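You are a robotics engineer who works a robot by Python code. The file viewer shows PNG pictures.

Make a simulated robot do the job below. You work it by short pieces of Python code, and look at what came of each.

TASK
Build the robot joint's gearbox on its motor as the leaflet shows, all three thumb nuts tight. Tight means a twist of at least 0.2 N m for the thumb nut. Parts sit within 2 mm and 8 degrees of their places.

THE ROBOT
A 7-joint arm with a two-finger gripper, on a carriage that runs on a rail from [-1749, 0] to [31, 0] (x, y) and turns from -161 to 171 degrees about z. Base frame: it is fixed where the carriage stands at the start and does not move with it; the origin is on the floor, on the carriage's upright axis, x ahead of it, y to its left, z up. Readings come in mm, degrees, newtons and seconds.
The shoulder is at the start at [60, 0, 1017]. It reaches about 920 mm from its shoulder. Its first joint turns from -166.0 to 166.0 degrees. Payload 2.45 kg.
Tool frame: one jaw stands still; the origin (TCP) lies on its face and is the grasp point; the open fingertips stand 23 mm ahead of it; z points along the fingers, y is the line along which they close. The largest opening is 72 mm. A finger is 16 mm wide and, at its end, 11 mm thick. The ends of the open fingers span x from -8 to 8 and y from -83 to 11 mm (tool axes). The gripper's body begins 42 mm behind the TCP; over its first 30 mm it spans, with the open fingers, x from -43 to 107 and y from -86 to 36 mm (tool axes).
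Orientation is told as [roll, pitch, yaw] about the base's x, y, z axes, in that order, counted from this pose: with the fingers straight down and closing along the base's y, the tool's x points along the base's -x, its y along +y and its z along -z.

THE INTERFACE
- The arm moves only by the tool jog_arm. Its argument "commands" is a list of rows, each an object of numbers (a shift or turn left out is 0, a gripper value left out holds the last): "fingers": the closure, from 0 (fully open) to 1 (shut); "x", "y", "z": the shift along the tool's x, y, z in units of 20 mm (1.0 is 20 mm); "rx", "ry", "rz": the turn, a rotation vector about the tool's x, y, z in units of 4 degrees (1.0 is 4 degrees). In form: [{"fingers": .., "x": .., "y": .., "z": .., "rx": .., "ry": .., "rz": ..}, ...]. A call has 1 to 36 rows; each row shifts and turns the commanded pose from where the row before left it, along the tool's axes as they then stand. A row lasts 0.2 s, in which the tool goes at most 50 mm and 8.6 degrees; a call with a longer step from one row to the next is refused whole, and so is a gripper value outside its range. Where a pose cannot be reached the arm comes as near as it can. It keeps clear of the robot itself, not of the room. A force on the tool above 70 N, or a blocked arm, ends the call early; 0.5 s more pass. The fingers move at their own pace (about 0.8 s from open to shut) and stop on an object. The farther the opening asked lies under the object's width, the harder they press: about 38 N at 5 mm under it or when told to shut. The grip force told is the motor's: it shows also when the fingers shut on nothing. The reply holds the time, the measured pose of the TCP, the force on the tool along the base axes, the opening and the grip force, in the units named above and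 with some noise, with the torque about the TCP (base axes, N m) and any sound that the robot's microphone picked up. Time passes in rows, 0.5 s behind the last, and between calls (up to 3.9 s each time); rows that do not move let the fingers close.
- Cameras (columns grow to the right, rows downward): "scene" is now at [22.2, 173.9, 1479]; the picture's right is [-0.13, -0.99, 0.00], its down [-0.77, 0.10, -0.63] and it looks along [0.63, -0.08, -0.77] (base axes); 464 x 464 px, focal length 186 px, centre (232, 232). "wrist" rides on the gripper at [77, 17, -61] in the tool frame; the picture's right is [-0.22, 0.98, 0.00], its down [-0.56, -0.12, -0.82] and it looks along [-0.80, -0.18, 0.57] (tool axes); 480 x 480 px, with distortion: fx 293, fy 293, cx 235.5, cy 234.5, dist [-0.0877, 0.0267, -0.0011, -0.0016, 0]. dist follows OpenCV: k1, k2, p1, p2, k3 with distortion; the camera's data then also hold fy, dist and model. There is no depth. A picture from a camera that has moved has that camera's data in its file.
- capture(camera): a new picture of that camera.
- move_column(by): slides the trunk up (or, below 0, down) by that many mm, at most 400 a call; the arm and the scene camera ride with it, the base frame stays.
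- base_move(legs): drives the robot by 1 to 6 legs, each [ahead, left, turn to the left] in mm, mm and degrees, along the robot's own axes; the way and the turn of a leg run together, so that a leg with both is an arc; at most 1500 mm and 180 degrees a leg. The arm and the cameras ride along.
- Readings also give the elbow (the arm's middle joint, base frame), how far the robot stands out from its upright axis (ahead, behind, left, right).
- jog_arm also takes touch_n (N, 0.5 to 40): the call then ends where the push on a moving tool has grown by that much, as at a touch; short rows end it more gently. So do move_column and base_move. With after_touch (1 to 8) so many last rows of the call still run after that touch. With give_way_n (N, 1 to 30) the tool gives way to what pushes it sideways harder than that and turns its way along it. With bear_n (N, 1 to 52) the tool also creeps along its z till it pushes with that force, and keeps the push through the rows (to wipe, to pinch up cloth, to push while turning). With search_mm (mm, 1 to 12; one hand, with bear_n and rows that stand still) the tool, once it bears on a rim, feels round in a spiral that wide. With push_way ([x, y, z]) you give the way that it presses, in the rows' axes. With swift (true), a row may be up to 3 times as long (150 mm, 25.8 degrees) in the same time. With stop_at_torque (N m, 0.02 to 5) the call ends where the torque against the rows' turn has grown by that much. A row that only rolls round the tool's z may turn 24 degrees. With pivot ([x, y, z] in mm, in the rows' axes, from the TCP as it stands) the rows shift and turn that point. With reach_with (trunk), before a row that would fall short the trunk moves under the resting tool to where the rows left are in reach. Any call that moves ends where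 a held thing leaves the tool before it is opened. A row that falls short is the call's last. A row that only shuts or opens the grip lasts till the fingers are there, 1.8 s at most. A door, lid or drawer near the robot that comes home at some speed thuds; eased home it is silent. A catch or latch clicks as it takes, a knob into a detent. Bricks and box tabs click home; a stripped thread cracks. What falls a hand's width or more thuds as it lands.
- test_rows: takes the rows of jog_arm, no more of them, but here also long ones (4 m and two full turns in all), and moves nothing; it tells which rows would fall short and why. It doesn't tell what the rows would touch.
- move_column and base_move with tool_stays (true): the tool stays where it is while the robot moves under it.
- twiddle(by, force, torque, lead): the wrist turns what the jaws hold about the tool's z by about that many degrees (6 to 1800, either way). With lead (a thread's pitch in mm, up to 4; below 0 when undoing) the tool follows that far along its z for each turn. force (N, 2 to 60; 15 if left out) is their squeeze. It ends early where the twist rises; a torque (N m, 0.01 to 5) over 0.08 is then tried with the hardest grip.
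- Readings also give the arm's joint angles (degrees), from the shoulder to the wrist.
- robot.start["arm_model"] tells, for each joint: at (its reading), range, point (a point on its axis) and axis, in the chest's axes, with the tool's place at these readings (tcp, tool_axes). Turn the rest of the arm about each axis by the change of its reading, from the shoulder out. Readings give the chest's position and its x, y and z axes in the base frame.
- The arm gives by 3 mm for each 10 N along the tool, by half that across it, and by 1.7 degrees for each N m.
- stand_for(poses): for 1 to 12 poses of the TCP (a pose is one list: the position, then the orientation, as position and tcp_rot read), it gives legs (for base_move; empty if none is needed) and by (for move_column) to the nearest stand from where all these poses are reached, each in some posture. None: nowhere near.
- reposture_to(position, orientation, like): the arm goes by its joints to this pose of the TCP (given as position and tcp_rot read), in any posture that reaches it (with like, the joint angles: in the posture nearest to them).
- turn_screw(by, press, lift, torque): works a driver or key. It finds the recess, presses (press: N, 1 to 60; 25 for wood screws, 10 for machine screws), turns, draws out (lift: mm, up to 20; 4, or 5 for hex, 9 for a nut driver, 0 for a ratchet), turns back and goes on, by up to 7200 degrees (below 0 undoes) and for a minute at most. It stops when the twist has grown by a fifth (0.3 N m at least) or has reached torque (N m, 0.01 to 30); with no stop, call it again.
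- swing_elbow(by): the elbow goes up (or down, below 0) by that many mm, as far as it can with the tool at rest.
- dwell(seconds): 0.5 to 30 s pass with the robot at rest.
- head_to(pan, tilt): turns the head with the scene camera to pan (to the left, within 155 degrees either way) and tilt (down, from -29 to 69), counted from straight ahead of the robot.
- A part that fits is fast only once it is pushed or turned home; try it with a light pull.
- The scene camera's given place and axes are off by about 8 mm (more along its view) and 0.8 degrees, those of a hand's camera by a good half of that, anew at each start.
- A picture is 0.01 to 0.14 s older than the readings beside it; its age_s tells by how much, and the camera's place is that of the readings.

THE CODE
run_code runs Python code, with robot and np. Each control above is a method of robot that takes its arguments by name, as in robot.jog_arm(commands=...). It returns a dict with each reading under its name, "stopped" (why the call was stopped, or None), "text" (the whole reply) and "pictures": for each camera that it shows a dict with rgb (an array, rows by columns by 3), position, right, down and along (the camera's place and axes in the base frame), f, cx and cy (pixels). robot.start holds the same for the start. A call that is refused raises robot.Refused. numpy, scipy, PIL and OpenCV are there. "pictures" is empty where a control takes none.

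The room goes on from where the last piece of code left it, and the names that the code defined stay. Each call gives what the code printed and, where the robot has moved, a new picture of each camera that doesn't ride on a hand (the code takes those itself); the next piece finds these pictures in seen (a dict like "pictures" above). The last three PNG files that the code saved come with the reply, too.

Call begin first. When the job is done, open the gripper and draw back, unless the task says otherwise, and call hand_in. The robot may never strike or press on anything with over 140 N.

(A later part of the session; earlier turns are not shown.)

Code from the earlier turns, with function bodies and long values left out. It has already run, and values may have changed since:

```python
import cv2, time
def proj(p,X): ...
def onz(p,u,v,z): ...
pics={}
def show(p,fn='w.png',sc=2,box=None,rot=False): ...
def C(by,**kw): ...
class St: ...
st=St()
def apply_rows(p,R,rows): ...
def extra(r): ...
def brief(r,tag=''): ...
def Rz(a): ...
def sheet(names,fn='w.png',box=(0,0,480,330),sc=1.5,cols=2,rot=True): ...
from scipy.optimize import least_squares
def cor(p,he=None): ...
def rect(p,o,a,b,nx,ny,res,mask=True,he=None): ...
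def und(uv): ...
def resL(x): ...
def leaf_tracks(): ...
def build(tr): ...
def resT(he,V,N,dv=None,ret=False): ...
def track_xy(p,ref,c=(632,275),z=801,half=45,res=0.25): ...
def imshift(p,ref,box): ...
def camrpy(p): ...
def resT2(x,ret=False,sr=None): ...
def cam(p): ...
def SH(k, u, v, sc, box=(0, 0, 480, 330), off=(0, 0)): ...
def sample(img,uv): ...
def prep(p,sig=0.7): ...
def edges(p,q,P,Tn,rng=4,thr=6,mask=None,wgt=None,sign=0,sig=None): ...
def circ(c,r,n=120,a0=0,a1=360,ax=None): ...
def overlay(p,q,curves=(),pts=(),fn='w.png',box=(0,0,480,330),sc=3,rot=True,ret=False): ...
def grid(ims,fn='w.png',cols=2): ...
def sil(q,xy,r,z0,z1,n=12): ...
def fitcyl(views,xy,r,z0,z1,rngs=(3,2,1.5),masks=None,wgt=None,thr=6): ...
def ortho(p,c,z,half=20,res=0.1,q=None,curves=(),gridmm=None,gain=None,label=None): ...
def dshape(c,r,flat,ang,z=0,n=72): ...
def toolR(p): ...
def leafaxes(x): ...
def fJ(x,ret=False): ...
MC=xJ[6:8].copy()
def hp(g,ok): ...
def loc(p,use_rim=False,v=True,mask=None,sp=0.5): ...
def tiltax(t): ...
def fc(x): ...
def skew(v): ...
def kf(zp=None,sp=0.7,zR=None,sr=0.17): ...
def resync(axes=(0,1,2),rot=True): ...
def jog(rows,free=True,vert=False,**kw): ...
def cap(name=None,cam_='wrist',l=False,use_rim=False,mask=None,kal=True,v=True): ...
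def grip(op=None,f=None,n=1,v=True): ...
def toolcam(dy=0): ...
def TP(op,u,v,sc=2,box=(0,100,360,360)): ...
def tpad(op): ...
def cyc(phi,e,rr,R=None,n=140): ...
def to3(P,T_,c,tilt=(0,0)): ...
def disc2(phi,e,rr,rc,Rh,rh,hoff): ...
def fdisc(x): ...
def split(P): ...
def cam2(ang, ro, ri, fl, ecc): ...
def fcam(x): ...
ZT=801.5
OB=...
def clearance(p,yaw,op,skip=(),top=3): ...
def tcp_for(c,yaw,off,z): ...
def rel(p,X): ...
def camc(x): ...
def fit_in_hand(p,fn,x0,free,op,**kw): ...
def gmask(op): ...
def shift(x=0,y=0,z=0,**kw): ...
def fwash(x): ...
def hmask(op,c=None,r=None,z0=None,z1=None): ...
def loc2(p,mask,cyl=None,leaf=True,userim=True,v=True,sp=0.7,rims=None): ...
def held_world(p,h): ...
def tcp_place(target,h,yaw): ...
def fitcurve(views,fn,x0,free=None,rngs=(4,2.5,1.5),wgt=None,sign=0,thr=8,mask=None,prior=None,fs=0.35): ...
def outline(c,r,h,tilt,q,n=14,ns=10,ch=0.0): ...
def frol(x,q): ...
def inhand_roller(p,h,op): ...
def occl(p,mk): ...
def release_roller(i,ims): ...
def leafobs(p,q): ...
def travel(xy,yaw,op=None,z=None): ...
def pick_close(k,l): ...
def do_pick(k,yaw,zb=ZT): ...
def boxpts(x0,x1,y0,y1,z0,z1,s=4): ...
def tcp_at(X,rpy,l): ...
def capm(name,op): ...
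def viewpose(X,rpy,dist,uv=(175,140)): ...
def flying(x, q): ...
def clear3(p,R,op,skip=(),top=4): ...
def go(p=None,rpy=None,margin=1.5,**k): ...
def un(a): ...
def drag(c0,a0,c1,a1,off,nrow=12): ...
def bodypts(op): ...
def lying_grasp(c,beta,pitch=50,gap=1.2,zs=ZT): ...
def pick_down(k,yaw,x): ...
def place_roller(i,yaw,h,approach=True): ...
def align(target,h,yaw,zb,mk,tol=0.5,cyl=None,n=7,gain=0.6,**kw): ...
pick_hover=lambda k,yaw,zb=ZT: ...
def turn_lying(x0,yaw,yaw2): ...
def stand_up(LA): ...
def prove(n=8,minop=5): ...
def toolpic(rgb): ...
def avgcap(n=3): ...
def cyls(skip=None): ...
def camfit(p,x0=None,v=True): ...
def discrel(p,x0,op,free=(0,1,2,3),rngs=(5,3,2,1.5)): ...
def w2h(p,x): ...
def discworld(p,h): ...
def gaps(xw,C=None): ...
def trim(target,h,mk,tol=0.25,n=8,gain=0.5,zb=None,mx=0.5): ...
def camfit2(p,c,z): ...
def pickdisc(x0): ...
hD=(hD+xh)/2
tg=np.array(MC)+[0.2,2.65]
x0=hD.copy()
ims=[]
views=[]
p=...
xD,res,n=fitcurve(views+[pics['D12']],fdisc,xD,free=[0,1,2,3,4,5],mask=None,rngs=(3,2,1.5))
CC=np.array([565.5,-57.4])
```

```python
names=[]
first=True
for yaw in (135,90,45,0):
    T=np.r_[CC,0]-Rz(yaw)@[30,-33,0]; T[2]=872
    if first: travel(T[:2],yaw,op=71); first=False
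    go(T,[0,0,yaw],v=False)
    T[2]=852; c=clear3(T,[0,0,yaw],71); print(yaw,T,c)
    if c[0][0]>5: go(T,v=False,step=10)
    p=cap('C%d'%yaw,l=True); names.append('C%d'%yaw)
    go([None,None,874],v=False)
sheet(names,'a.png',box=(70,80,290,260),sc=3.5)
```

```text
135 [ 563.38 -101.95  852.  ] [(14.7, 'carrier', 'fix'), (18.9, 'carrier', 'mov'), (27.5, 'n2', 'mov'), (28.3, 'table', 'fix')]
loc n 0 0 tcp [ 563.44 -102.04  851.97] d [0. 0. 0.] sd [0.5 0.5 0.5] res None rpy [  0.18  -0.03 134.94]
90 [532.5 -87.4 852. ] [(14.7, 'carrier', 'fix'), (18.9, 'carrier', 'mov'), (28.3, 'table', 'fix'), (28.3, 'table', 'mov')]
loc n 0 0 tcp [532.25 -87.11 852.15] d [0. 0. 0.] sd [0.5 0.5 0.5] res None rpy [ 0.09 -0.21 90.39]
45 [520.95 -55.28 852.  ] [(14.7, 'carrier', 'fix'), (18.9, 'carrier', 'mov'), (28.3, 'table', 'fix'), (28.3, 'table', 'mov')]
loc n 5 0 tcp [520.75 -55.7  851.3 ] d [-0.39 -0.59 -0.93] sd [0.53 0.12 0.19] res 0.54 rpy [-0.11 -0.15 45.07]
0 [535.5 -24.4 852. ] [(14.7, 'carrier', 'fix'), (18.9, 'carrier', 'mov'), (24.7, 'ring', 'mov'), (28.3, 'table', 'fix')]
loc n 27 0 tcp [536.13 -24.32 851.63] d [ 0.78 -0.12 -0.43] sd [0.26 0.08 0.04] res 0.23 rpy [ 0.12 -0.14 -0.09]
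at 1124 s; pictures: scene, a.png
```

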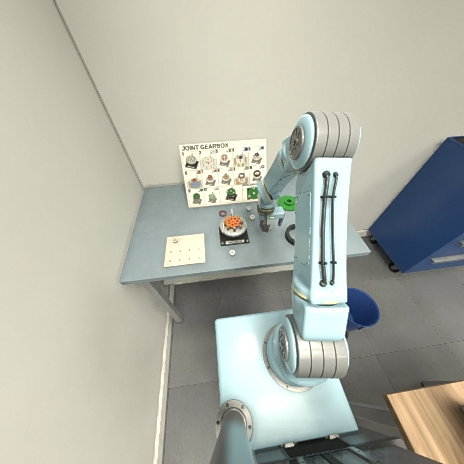

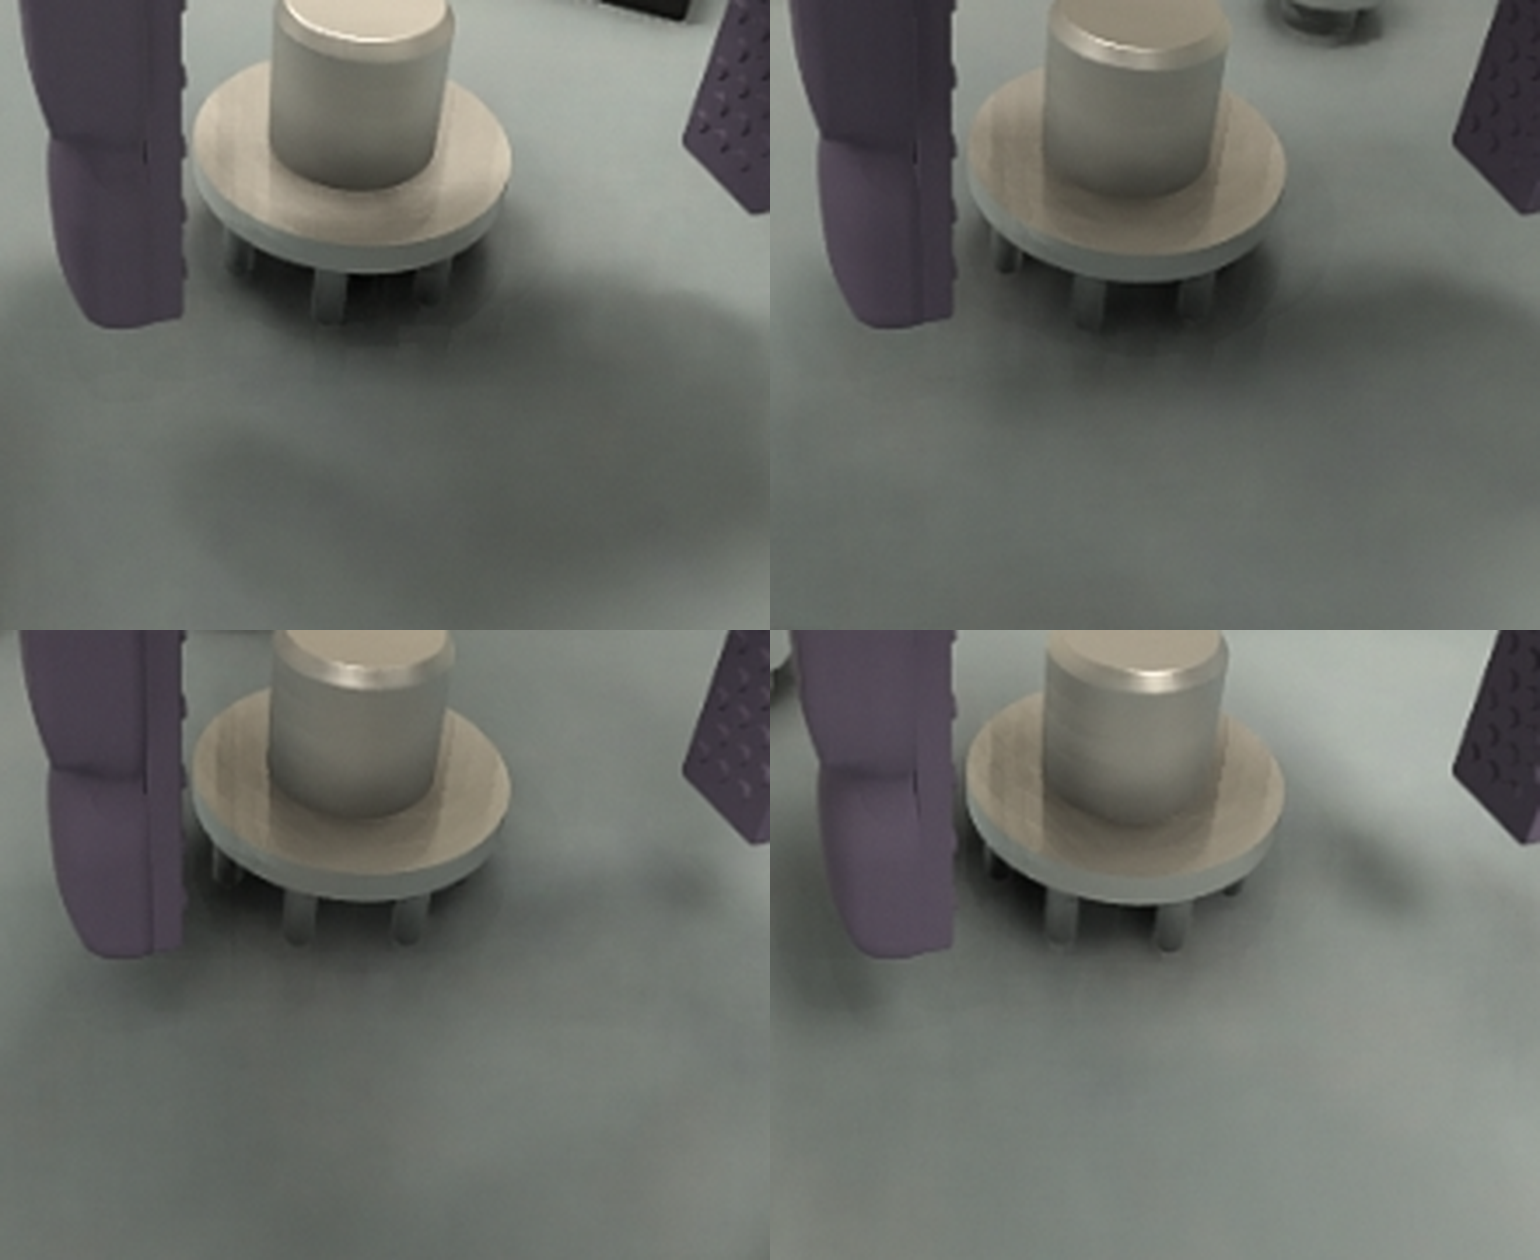

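```python
def hid_cyl(P,o,c,r,z0,z1):
    "is the segment o->P blocked by a vertical cylinder"
    t=np.linspace(0.55,0.995,90)[None,:,None]; X=o+(P[:,None,:]-o)*t
    return ((np.hypot(X[...,0]-c[0],X[...,1]-c[1])<r)&(X[...,2]>z0)&(X[...,2]<z1)).any(1)
def carparts(x,q):
    # cx cy zf phi tx ty rf tf rb hb ch Rp rp lp   (zf flange top, hb boss height, lp pin length)
    cx,cy,zf,phi,tx,ty,rf,tf,rb,hb,ch,Rp,rp,lp=x
    e1,e2,n=tiltax((tx,ty)); Rm=np.stack([e1,e2,n],1); c=np.array([cx,cy,zf])
    ql=dict(position=Rm.T@(q['position']-c)); o=ql['position']; a=np.degrees(np.arctan2(o[1],o[0]))
    out={}
    out['ft']=circ([0,0,0],rf,60)
    out['fb']=circ([0,0,-tf],rf,20,a-65,a+65)
    out['bs']=sil(ql,[0,0],rb,2,hb-ch-2,10)
    out['bt']=circ([0,0,hb],rb-ch,14,a+120,a+240)
    out['bb']=circ([0,0,0],rb,14,a-65,a+65)
    out['bc']=circ([0,0,hb-ch],rb,14,a-65,a+65)
    for k in range(7):
        b=np.radians(phi+k*360/7); out['p%d'%k]=sil(ql,[Rp*np.cos(b),Rp*np.sin(b)],rp,-tf-lp+1.5,-tf-lp+9,8)
    res={}
    for k,(P,Tn) in out.items():
        h=hid_cyl(P,o,(0,0),rf+0.6,-tf-0.6,0) if k[0]=='p' else (hid_cyl(P,o,(0,0),rb+0.7,0,hb) if k=='ft' else np.zeros(len(P),bool))
        res[k]=(c+P@Rm.T,Tn@Rm.T,h)
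    return res
def fitcar(views,x0,free,rngs=(4,2.5,1.5),keys=None,masks=None,thr=5,offs=False):
    x=np.array(x0,float); free=list(free); nv=len(views); D=np.zeros((nv,3))
    def pts(x,q):
        r=carparts(x,q); ks=[k for k in r if keys is None or k[0:2] in keys or k[0] in keys]
        return [np.concatenate([r[k][i] for k in ks]) for i in range(3)]
    for rng in rngs:
        E=[]
        for i,p in enumerate(views):
            q=cam(p); q['position']=q['position']+D[i]; P,Tn,h=pts(x,q); vis=np.where(~h)[0]
            j,e,n,m=edges(p,q,P[vis],Tn[vis],rng,thr=thr,mask=gmask(p.get('op',71.8)) if masks is None else masks); E.append((cam(p),vis[j],e,n))
        def f(y):
            xx=x.copy(); xx[free]=y[:len(free)]; DD=y[len(free):].reshape(-1,3) if offs else D; o=[]
            for i,(q,j,e,n) in enumerate(E):
                qq=dict(q); qq['position']=q['position']+DD[i]; o.append(((proj(qq,pts(xx,qq)[0][j])-e)*n).sum(1))
            if offs: o.append(DD.ravel()/0.5*0.4)
            return np.concatenate(o)
        so=least_squares(f,np.r_[x[free],D.ravel()] if offs else x[free],loss='cauchy',f_scale=0.35,max_nfev=25); x[free]=so.x[:len(free)]
        if offs: D=so.x[len(free):].reshape(-1,3)
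    fitcar.D=D; fitcar.E=E
    return x,round(float(np.median(abs(so.fun))),2),len(so.fun)
def carov(p,x,**k):
    q=cam(p); r=carparts(x,q); U=[u for P,T_,h in r.values() for u in proj(q,P[~h])] 
    return overlay(p,q,pts=U,ret=True,**k)
p=pics['C0']; q=cam(p)
def uvs(X,Y): return 290-(X-770)/3.5-0.5, 260-(Y-630)/3.5-0.5
for X,Y in ((1060,938),(1169,942),(1232,888),(998,872)):
    w=onz(q,*uvs(X,Y),ZT+0.5); print(w,np.hypot(*(w[:2]-CC)),np.degrees(np.arctan2(*(w[:2]-CC)[::-1])))
```

```text
[552.26 -44.7  802.  ] 18.344657861009754 136.20009870486936
[547.82 -60.09 802.  ] 17.88486009749643 -171.35568483229332
[556.07 -73.97 802.  ] 19.06427879173265 -119.63968306483754
[567.9 -39.3 802. ] 18.25803472532111 82.43946909182131
at 1124 s; pictures: none, as the robot has not moved
```

```python
V=[pics[n] for n in ('C135','C90','C45','C0')]
x0=[565.8,-57.6,821.5,136.5,0,0,23,5,12.3,23,1.5,18.5,2.4,15]
x,res,n=fitcar(V,x0,[0,1,2,6],rngs=(8,5,3),keys=('ft',),offs=True); print(x,res,n)
x,res,n=fitcar(V,x,[0,1,2,3,6,7,8,9,10,11,12],rngs=(4,2.5,1.5),offs=True); print(x,res,n); print(fitcar.D)
XC=x.copy()
for p,d in zip(V,fitcar.D): p['fix0']=p['fix'].copy(); p['fix']=p['fix']+d
grid([carov(p,x,box=(90,140,270,290),sc=4.2) for p in V],'a.png')
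```

```text
[565.54 -57.74 821.32 136.5    0.     0.    23.39   5.    12.3   23.     1.5   18.5    2.4   15.  ] 0.09 192
[565.57 -57.75 821.27 135.15   0.     0.    23.38   5.    12.46  24.76   2.98  18.38   2.36  15.  ] 0.11 610
[[-0.08 -0.14 -0.32]
 [ 0.12  0.16  0.16]
 [ 0.2  -0.08 -0.04]
 [-0.29  0.06  0.12]]
at 1124 s; pictures: a.png
```

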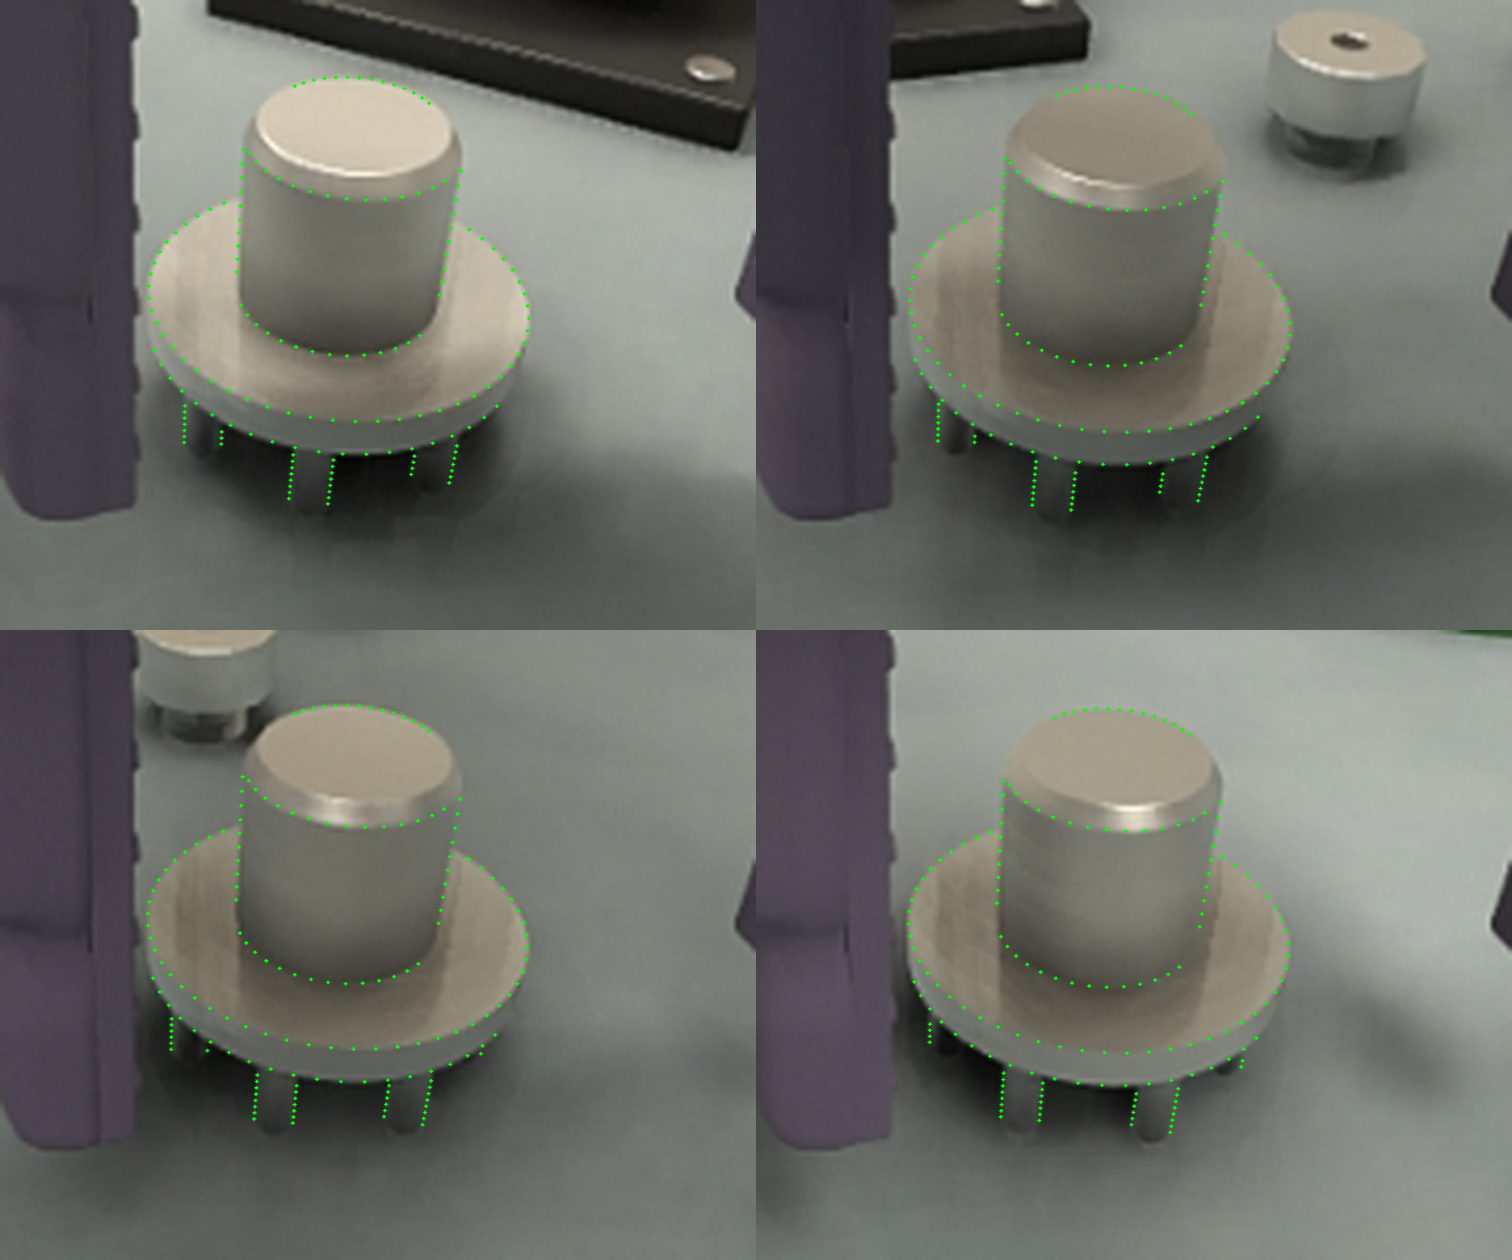

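```python
XC[9]=24.0; XC[10]=2.2
yaw=0
T=tcp_for(XC[:2],yaw,12.46+2,872); st.skip=()
go(T,[0,0,yaw],fingers=1-34/71.8,v=False)
st.skip=('carrier',)
def carhand(x0,op,free=(0,1,2,3),n=2,rngs=(3,2,1.5)):
    pp=avgcap(n); pp['op']=op; carhand.p=pp
    return fitcar([pp],x0,free,rngs=rngs,keys=('ft','fb','bs','bb','p'))
xh=XC.copy(); xh[:3]=[0,-14.46,XC[2]-872]; xh[3]=XC[3]-yaw
xh,res,n=carhand(xh,34,rngs=(5,3,2,1.5)); print(xh[:4],res,n)
go(st.p+[xh[0],xh[1]+14.2,xh[2]+24.4],step=4,touch_n=3,vert=True)
xh[:3]=[0,-14.2,-24.4]
xh,res,n=carhand(xh,34,rngs=(4,3,2,1.5)); print(xh[:4],res,n)
carov(carhand.p,xh,box=(80,90,280,290),sc=4.2).save('a.png')
```

```text
[  0.16 -13.83 -51.3  136.14] 0.13 90
 p [565.2, -42.9, 846.6] rot [0.2, -0.1, -0.1] F [0.57, -0.03, -0.14] T [0.01, 0.02, 0.01] op 34.7 ff 0.0 
[  0.13 -14.5  -24.29 135.51] 0.11 72
at 1127 s; pictures: scene, a.png
```

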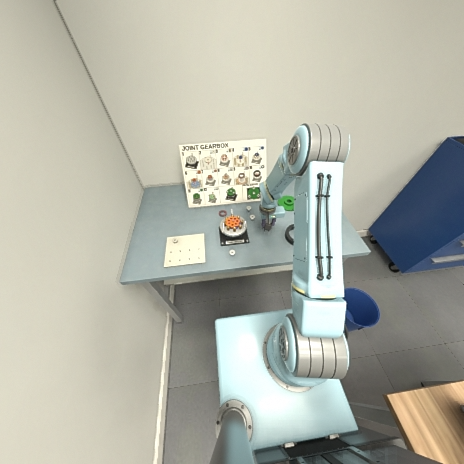

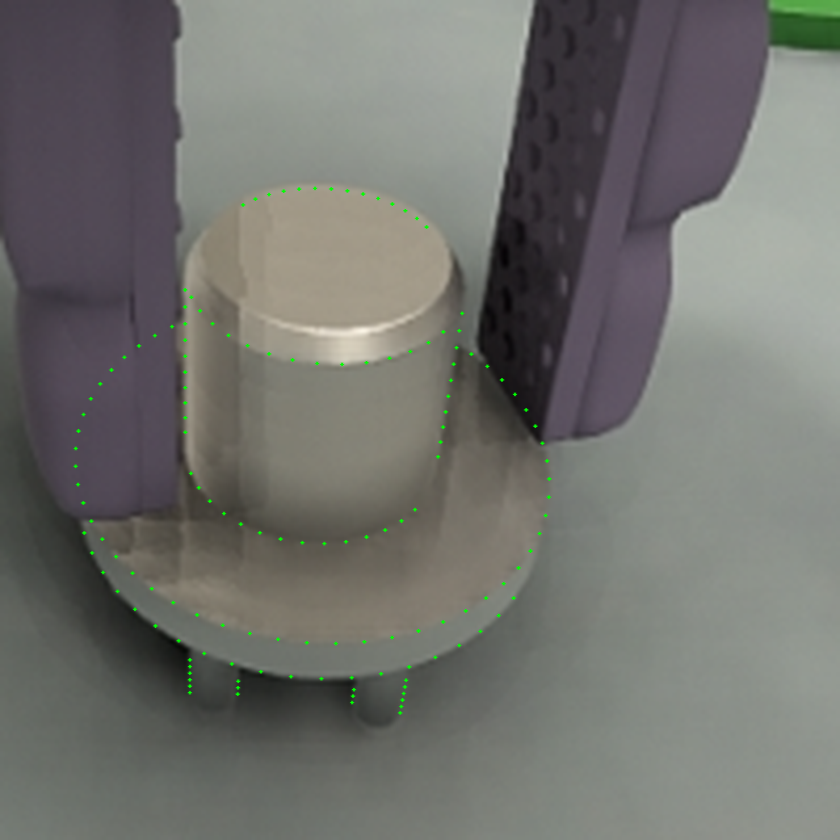

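```python
shift(y=-2.0,free=False,v=False)
grip(0,n=2)
xh[1]=-12.0
xh,res,n=carhand(xh,24,rngs=(3,2,1.5)); print(xh[:4],res,n)
go(st.p+[0,0,36],step=5,v=True)
prove(6,20)
xh,res,n=carhand(xh,24,n=4); print(xh[:4],res,n)
x2,res,n=carhand(xh,24,free=(0,1,2,3,4,5),n=4); print(x2[:4],np.degrees(x2[4:6]),res,n)
carov(carhand.p,xh,box=(80,90,280,290),sc=4.2).save('a.png')
```

```text
grip 1.000 p [564.4, -44.8, 844.7] rot [0.2, -0.1, -0.1] F [-0.12, 0.01, -0.18] T [-0.03, 0.01, -0.01] op 23.8 ff 37.8 
[  0.44 -12.12 -24.38 135.5 ] 0.12 64
 p [565.9, -45.2, 880.3] rot [0.3, -0.1, -0.1] F [0.14, -0.22, -0.67] T [0.02, 0.03, 0.0] op 23.8 ff 38.0 
hold proved 23.8 37.4
[  0.22 -12.   -23.89 135.16] 0.14 62
[  0.18 -11.97 -23.69 135.21] [-0.47  0.14] 0.1 61
at 1137 s; pictures: scene, a.png
```

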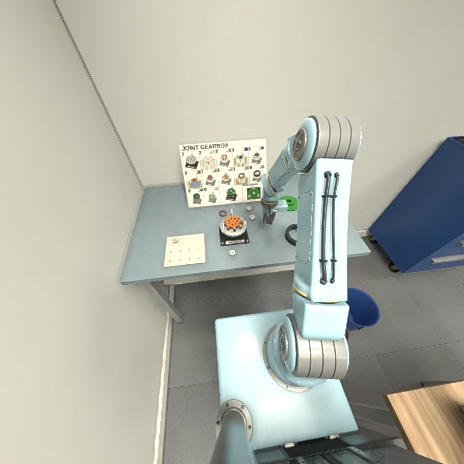

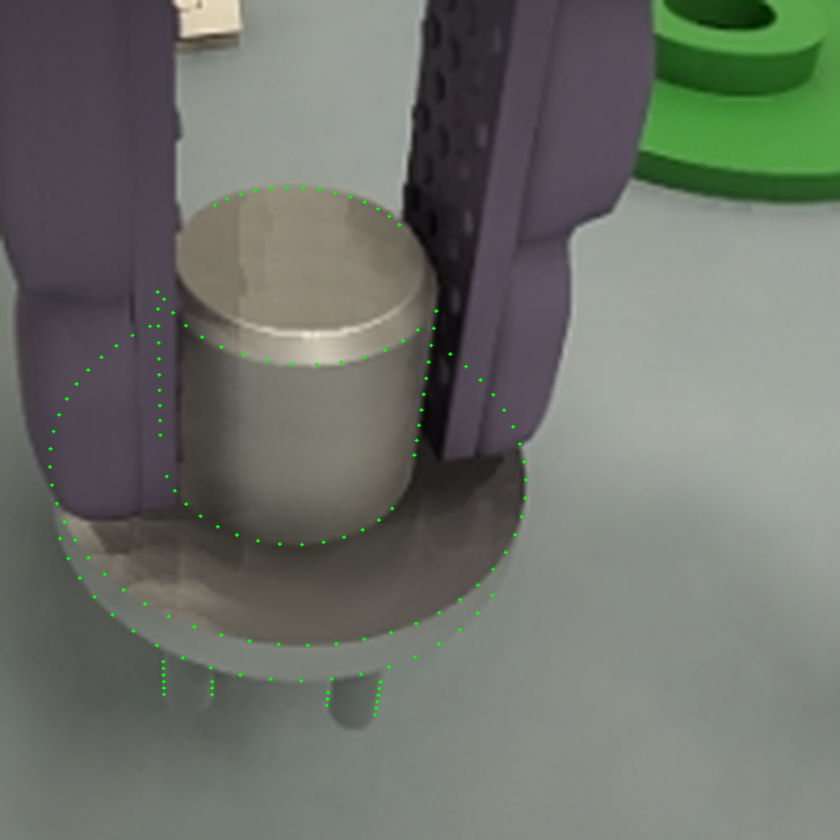

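```python
hC=xh.copy(); hC[:4]=[0.28,-12.03,-24.05,135.3]; del OB['carrier']; st.skip=()
yawC=116.2-hC[3]; tg=np.array(MC)+[0.25,0.3]
T=tcp_place([*tg,0],hC,yawC); print(T,yawC)
go([None,None,978],step=12,v=False)
go([T[0],T[1],978],[0,0,yawC],step=12,astep=3,v=False)
xh,res,n=carhand(hC,24,n=2); print(xh[:4],res,n)
st.skip=('shaft',)
go([None,None,943],step=6)
def carmask(h,op=24):
    m=hmask(op,h[:2],23.4,h[2],h[2]-20); m|=hmask(op,h[:2],12.5,h[2],h[2]+24); return m
mkC=carmask(hC)
p=cap('C5'); loc2(p,occl(p,mkC),cyl=cyls()); print(held_world(p,hC)-[*MC,0])
xh,res,n=carhand(hC,24,n=2); print(xh[:4],res,n)
show(p,'a.png',sc=3,box=(40,0,400,330),rot=True)
```

```text
[549.79 116.35  24.05] -19.10000000000001
[ -0.03 -11.89 -23.5  135.57] 0.11 73
 p [548.8, 117.3, 942.2] rot [-0.3, 0.0, -18.9] F [-0.25, 0.02, -0.8] T [0.0, 0.01, 0.0] op 23.8 ff 38.2 
loc2 leaf 76 edges 113 tcp [549.54 116.32 943.33] sd [0.04 0.03 0.03] res 0.34 rpy [ -0.24  -0.01 -18.8 ]
[  0.02   0.15 919.33]
[  0.09 -11.94 -23.68 135.49] 0.12 72
at 1144 s; pictures: scene, a.png
```

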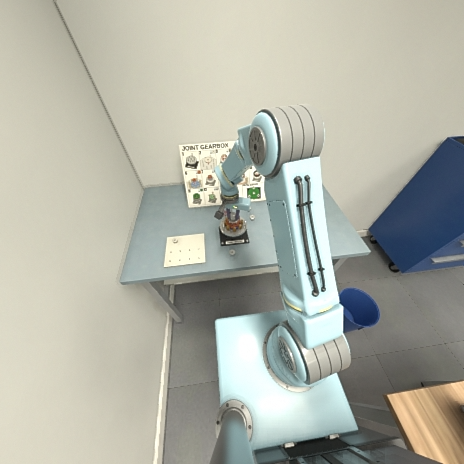

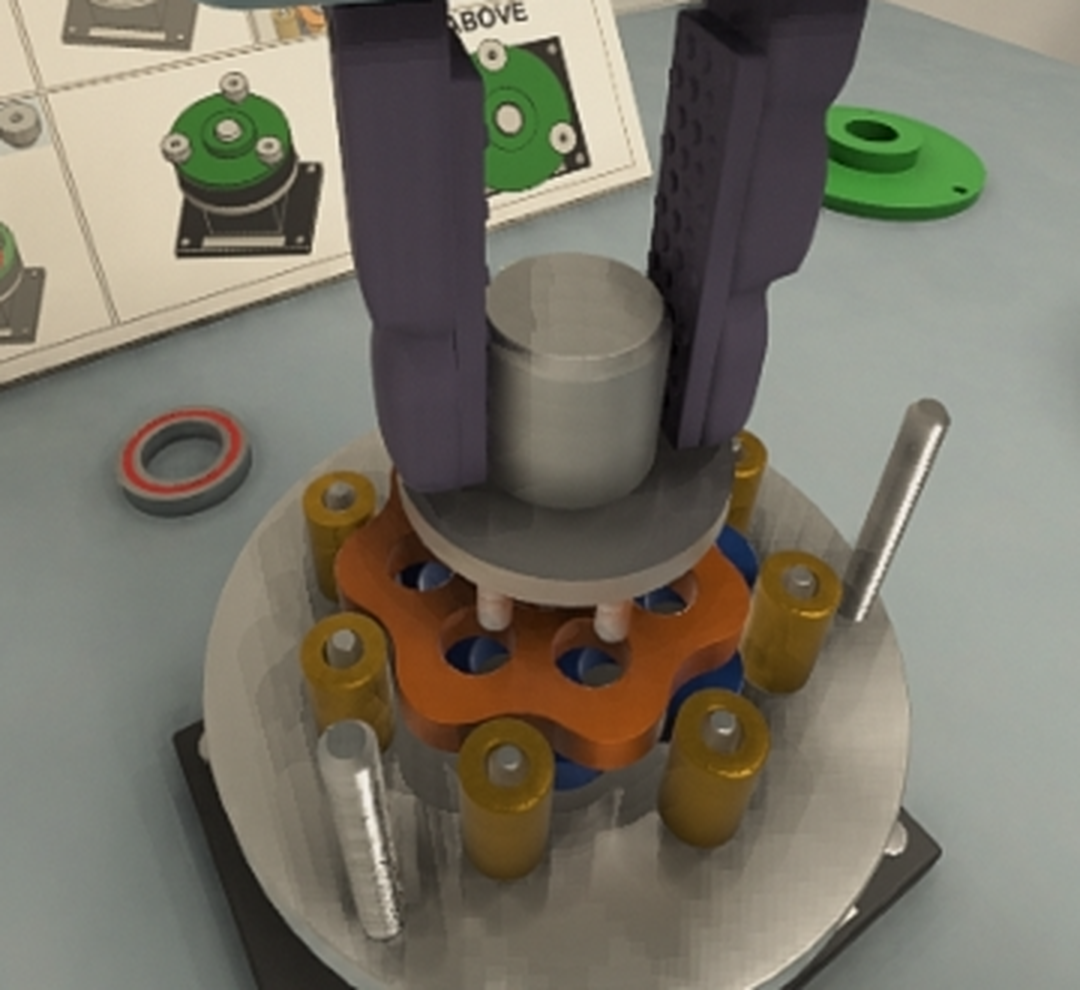

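```python
hC[:4]=[0.15,-11.97,-23.8,135.4]
r=go([st.p[0]+0.1,st.p[1]+0.2,933.5],step=1,touch_n=3,vert=True,free=False)
p=cap('C6'); loc2(p,occl(p,mkC),cyl=cyls()); print(held_world(p,hC)-[*MC,0])
if not r['stopped']:
    r=go([None,None,923.5],step=1,touch_n=3,vert=True,free=False)
    p=cap('C7'); loc2(p,occl(p,mkC),cyl=cyls()); print(held_world(p,hC)-[*MC,0])
xh,res,n=carhand(hC,24,n=2); print(xh[:4],res,n)
show(p,'a.png',sc=3,box=(40,0,400,330),rot=True)
```

```text
p [551.0, 117.1, 934.6] rot [-0.3, 0.0, -18.9] F [0.07, -0.15, -0.52] T [-0.01, -0.01, 0.0] op 23.8 ff 38.2 
loc2 leaf 70 edges 113 tcp [549.56 116.53 934.14] sd [0.05 0.03 0.04] res 0.7 rpy [ -0.21  -0.03 -18.91]
[ -0.06   0.48 910.38]
 p [549.4, 117.8, 925.7] rot [-0.3, 0.0, -18.9] F [0.1, 0.0, 0.0] T [0.0, 0.03, 0.0] op 23.8 ff 38.1 stopped in row 12: the force on the tool changed by as much as was asked; the commanded pose now lies on the row's line, as far along as the tool got
loc2 leaf 61 edges 120 tcp [549.31 116.69 925.51] sd [0.03 0.03 0.04] res 0.71 rpy [ -0.22  -0.   -18.92]
[ -0.33   0.64 901.75]
[ -0.13 -11.84 -23.41 138.03] 0.24 49
at 1150 s; pictures: scene, a.png
```

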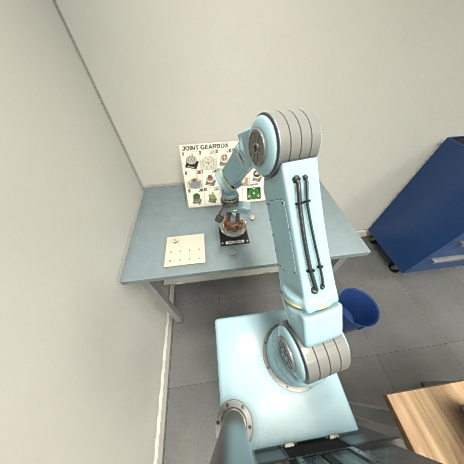

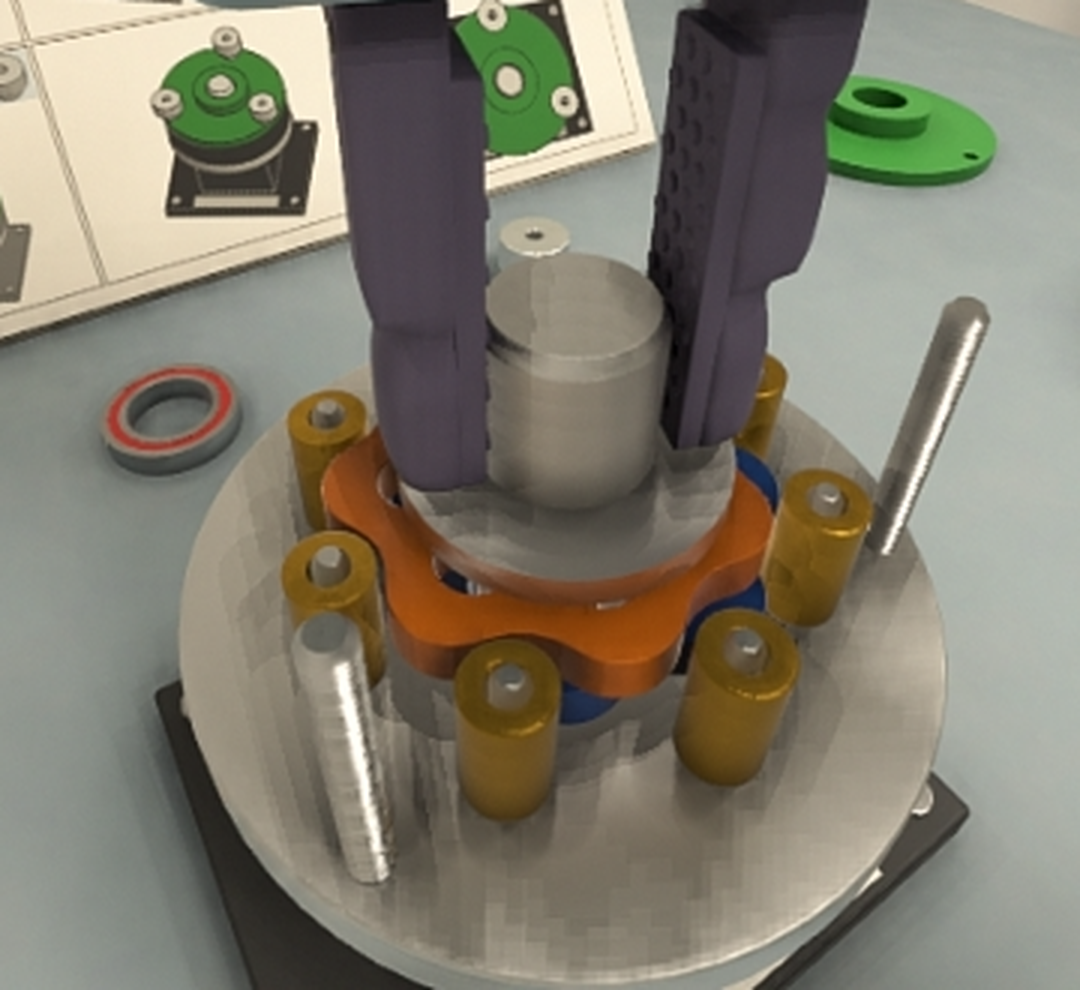

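```python
p,e=trim(np.array(MC)+[0.15,0.45],hC,mkC,tol=0.3,n=5,gain=0.6)
r=go(st.p+[0,0,-2.5],step=0.6,touch_n=4,vert=True,free=False)
p=cap('C8'); loc2(p,occl(p,mkC),cyl=cyls()); print(held_world(p,hC)-[*MC,0])
grip(31,n=2)
shift(y=1.5,free=False,v=False)
p=capm('C9',31)
x=XC.copy(); x[:4]=[*MC,901.2,116.2]
x,res,n=fitcar([p],x,[0,1,2],keys=('ft','bs','bb','bc'),rngs=(3,2,1.5)); print(x[:2]-MC,x[2],res,n)
carov(p,x,box=(80,90,280,290),sc=4.2).save('a.png')
```

```text
trim [-0.48  0.19] 901.76 [0.1, 0.0, 0.0]
  trim [-0.48  0.18] 901.75 [0.4, -0.3, -0.1]
  trim [-0.48  0.18] 901.75 [-0.1, -0.9, 0.1]
  trim [ 0.26 -0.12] 901.53 [-1.3, 0.5, 0.2]
 p [550.3, 116.2, 925.0] rot [-0.3, 0.0, -18.9] F [-0.8, 0.4, -0.4] T [0.0, -0.01, 0.04] op 23.8 ff 37.9 stopped in row 5: the force on the tool changed by as much as was asked; the commanded pose now lies on the row's line, as far along as the tool got
loc2 leaf 60 edges 120 tcp [550.   116.36 925.27] sd [0.03 0.03 0.03] res 0.47 rpy [ -0.21  -0.05 -18.87]
[  0.39   0.3  901.52]
grip 0.568 p [550.2, 116.3, 925.0] rot [-0.3, 0.0, -18.9] F [0.09, 0.03, -0.07] T [0.04, 0.0, 0.02] op 30.7 ff 0.0 
loc2 leaf 62 edges 121 tcp [550.19 117.82 925.71] sd [0.03 0.03 0.03] res 0.25 rpy [ -0.19   0.05 -18.8 ]
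[ 0.46 -0.32] 901.3141465519959 0.24 55
at 1155 s; pictures: scene, a.png
```

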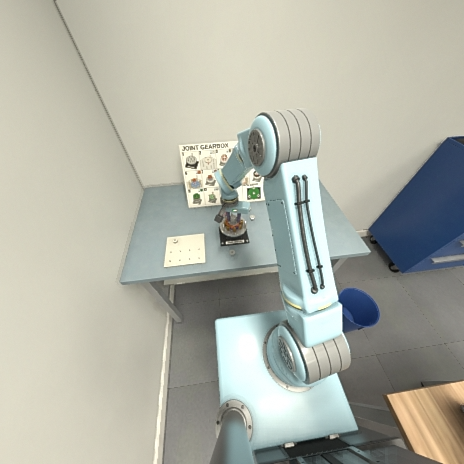

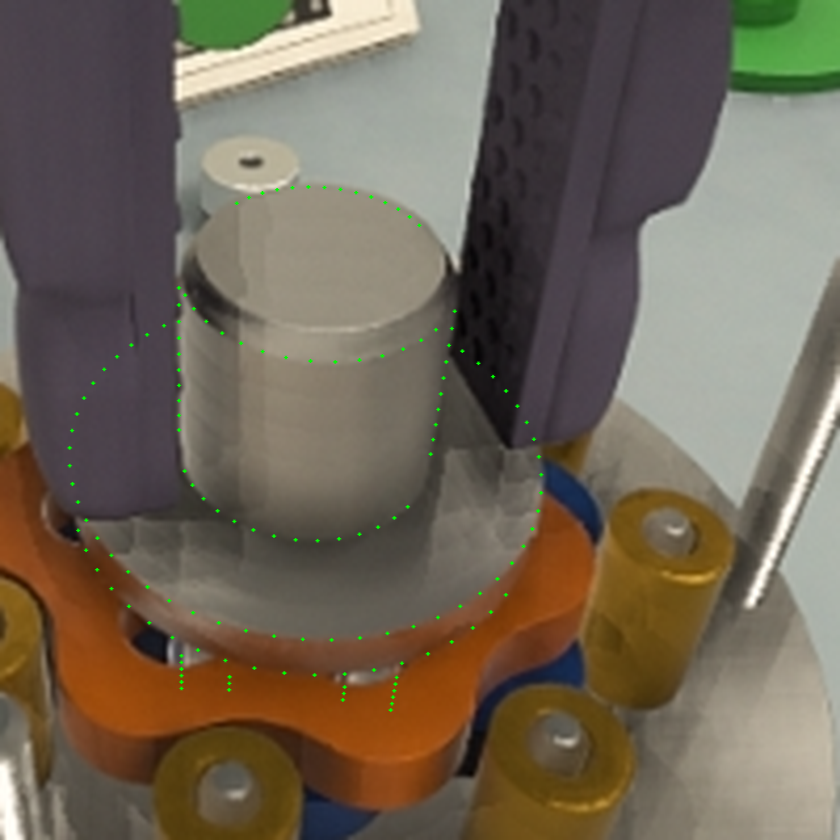

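```python
go([None,None,955],step=5,v=False)
OB['carM']=(MC[0],MC[1],23.6,901.5); OB['boss']=(MC[0],MC[1],12.8,925.6); st.skip=()
go([st.p[0]-6,st.p[1]+14,958],fingers=1-66/71.8,v=False)
p=capm('C10',66)
x,res,n=fitcar([p],x,[0,1,2],keys=('ft','bs','bb','bc'),rngs=(3,2,1.5)); print(x[:2]-MC,x[2],res,n)
XCM=x.copy()
xx,res,n=fitcurve([p],fdisc,xD,free=[0,1,3],mask=gmask(66)|(lambda m:(cv2.fillConvexPoly(m,cv2.convexHull(np.round(proj(cam(p),np.vstack([circ([*MC,z],r_,30)[0] for z,r_ in ((896,25),(901.5,25),(926,13))]))).astype(np.int32)),1),m)[1])(np.zeros((480,480),np.uint8)),rngs=(3,2,1.5)); print('odisc',xx[:2]-MC,xx[3],res,n)
BE=np.array([690.5,141.6])
for yaw in range(-180,180,15):
    T=tcp_for(BE,yaw,20.5,825); c=clear3(T,[0,0,yaw],46,skip=('table','bearing'),top=1); print(yaw,c,end='; ')
show(p,'a.png',sc=2.5,box=(0,0,480,330),rot=True)
```

```text
loc2 leaf 95 edges 129 tcp [543.99 131.88 957.08] sd [0.04 0.03 0.03] res 0.52 rpy [ -0.29  -0.19 -18.87]
[0.06 0.17] 901.1835411101171 0.16 79
odisc [0.35 2.71] 90.15283763760483 0.22 87
-180 [(-7.4, 'leaflet', 'cam')]; -165 [(-18.7, 'leaflet', 'cam')]; -150 [(-23.0, 'leaflet', 'cam')]; -135 [(-19.7, 'leaflet', 'cam')]; -120 [(-9.1, 'leaflet', 'cam')]; -105 [(8.2, 'leaflet', 'cam')]; -90 [(21.1, 'motor', 'body')]; -75 [(25.8, 'motor', 'body')]; -60 [(20.3, 'motor', 'body')]; -45 [(12.2, 'motor', 'body')]; -30 [(15.0, 'motor', 'body')]; -15 [(23.2, 'motor', 'cam')]; 0 [(-3.2, 'motor', 'cam')]; 15 [(-12.7, 'motor', 'cam')]; 30 [(-12.7, 'motor', 'cam')]; 45 [(-12.7, 'motor', 'cam')]; 60 [(-12.7, 'motor', 'cam')]; 75 [(6.6, 'motor', 'cam')]; 90 [(18.6, 'stud0', 'wrist')]; 105 [(24.0, 'leaflet', 'mov')]; 120 [(20.3, 'leaflet', 'body')]; 135 [(17.1, 'stud0', 'wrist')]; 150 [(7.9, 'leaflet', 'cam')]; 165 [(-2.8, 'leaflet', 'cam')];
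at 1158 s; pictures: scene, a.png
```

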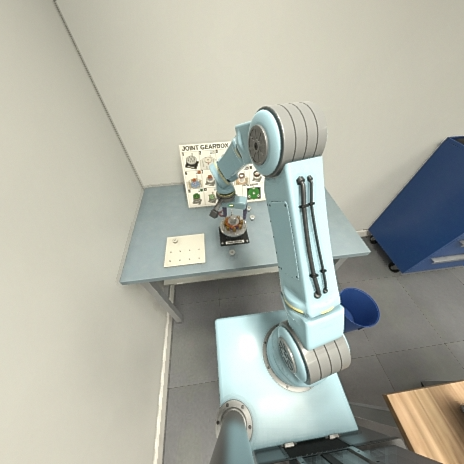

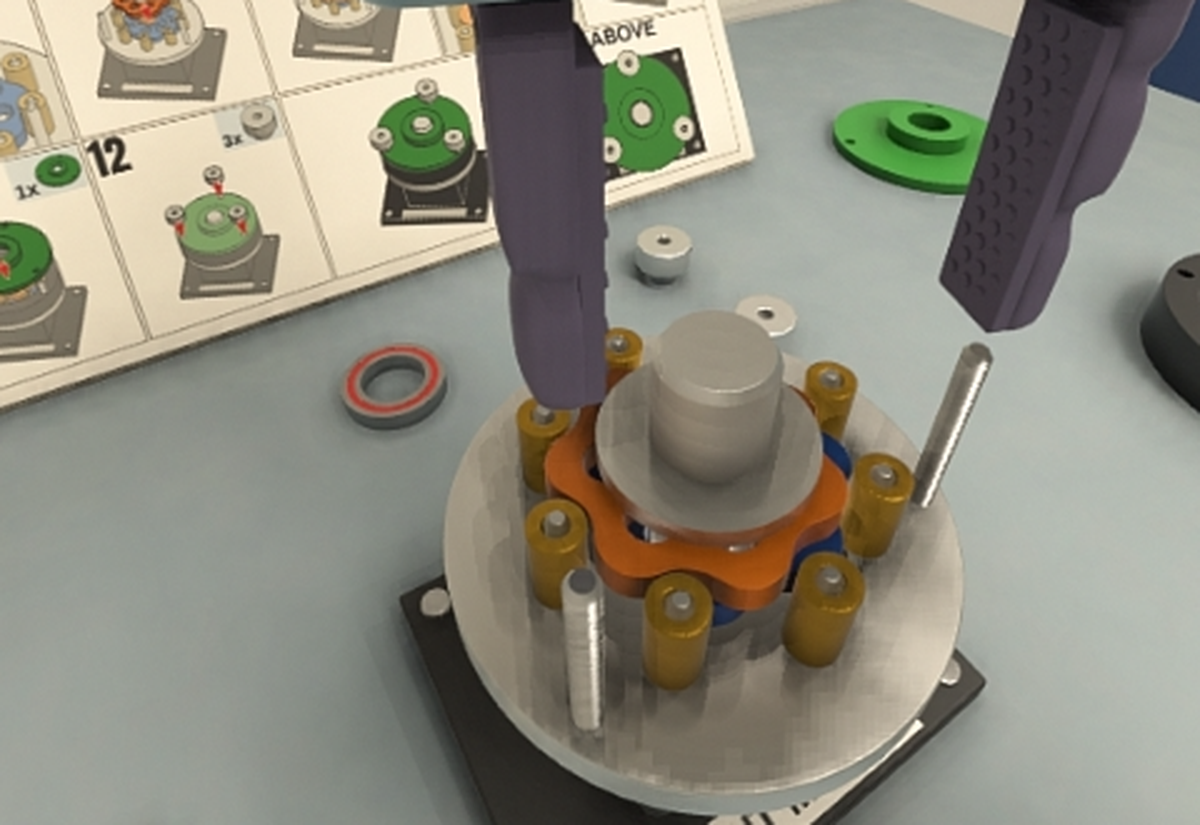

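```python
yaw=-72
T=tcp_for(BE,yaw,21,870)
travel(T[:2],yaw,op=48)
go(T,step=20,v=False); pa=cap('E1',l=True)
go([None,None,840],step=10,v=False); pb=cap('E2',l=True)
grid([ortho(pa,BE,809,half=26,res=0.07,gridmm=10),ortho(pb,BE,809,half=26,res=0.07,gridmm=10)],'a.png')
show(pb,'b.png',sc=4,box=(80,60,300,260),rot=True)
```

```text
loc n 32 0 tcp [710.87 148.12 870.14] d [ 0.44  0.09 -0.21] sd [0.05 0.07 0.03] res 0.46 rpy [ -0.22  -0.08 -71.83]
loc n 17 0 tcp [710.76 147.85 839.65] d [ 0.29 -0.08 -0.41] sd [0.08 0.12 0.04] res 0.25 rpy [ -0.15  -0.01 -71.74]
at 1163 s; pictures: scene, a.png, b.png
```

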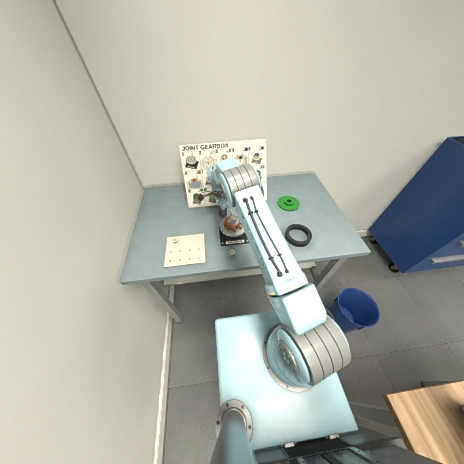

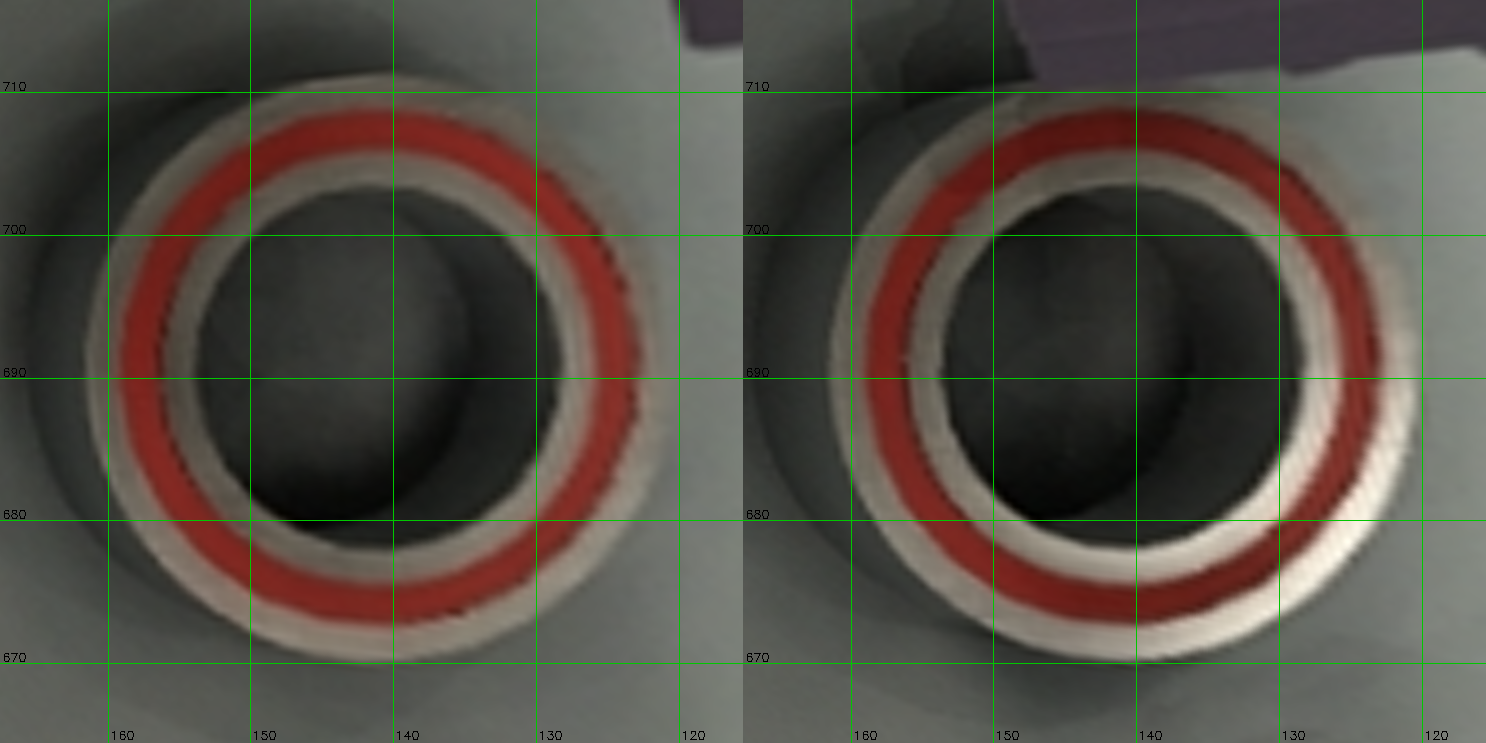

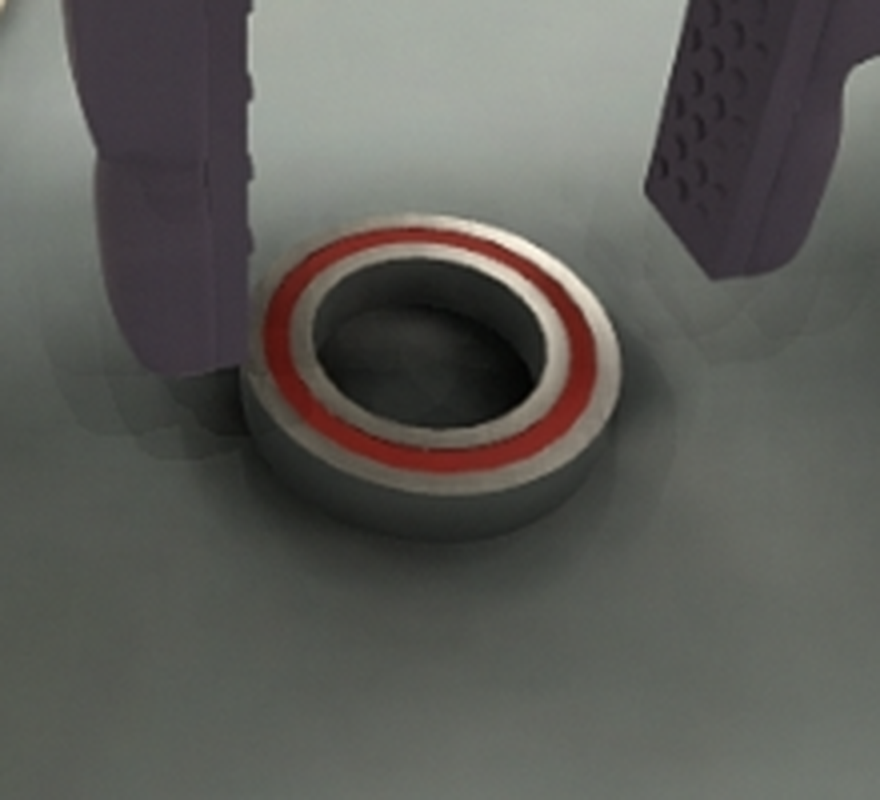

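```python
def fbear(x): # cx cy z tx ty ro ri s1 s2
    ax=tiltax(x[3:5])[:2]; L=[circ(x[:3],r,48,ax=ax) for r in x[5:9]]
    return np.vstack([a[0] for a in L]),np.vstack([a[1] for a in L])
xe,res,n=fitcurve(['E1','E2','C10'],fbear,[690.8,141,809,0,0,20.6,12.75,15.1,18.1],free=[0,1,2,5,6,7,8],rngs=(2.5,1.5,1.2)); print(xe,res,n)
st.skip=('bearing','table')
T=tcp_for(xe[:2],yaw,xe[5]+2,836)
go(T,fingers=1-50/71.8,v=False)
def bearhand(x0,op,free=(0,1,2),n=2,rngs=(2.5,1.5,1.2)):
    pp=avgcap(n); pp['op']=op; bearhand.p=pp
    return fitcurve([pp],fbear,x0,free=list(free),rngs=rngs,mask=gmask(op))
xh=xe.copy(); xh[:3]=[0,-xe[5]-2,xe[2]-836]
xh,res,n=bearhand(xh,50,rngs=(3,2.5,1.5,1.2)); print(xh[:3],res,n)
d=[xh[0],xh[1]+xe[5]+1.7,0]
go(st.p+Rz(yaw)@d,v=False)
go([None,None,824.8],step=2,touch_n=3,vert=True)
xh[:3]=[0,-xe[5]-1.7,xe[2]-824.8]
xh,res,n=bearhand(xh,50,rngs=(3,2.5,1.5,1.2)); print(xh[:3],res,n)
P=fbear(xh)[0]; overlay(bearhand.p,cam(bearhand.p),[P[48*i:48*i+48] for i in range(4)],fn='a.png',sc=4,box=(80,60,300,260))
```

```text
[690.82 141.1  809.12   0.     0.    20.51  12.72  15.12  18.09] 0.12 526
[ -0.44 -22.42 -26.97] 0.11 179
 p [712.9, 149.4, 825.3] rot [-0.2, 0.0, -71.8] F [0.07, 0.08, 0.14] T [0.0, -0.03, 0.01] op 49.8 ff 0.0 
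[  0.56 -22.78 -14.99] 0.11 180
at 1167 s; pictures: scene, a.png
```

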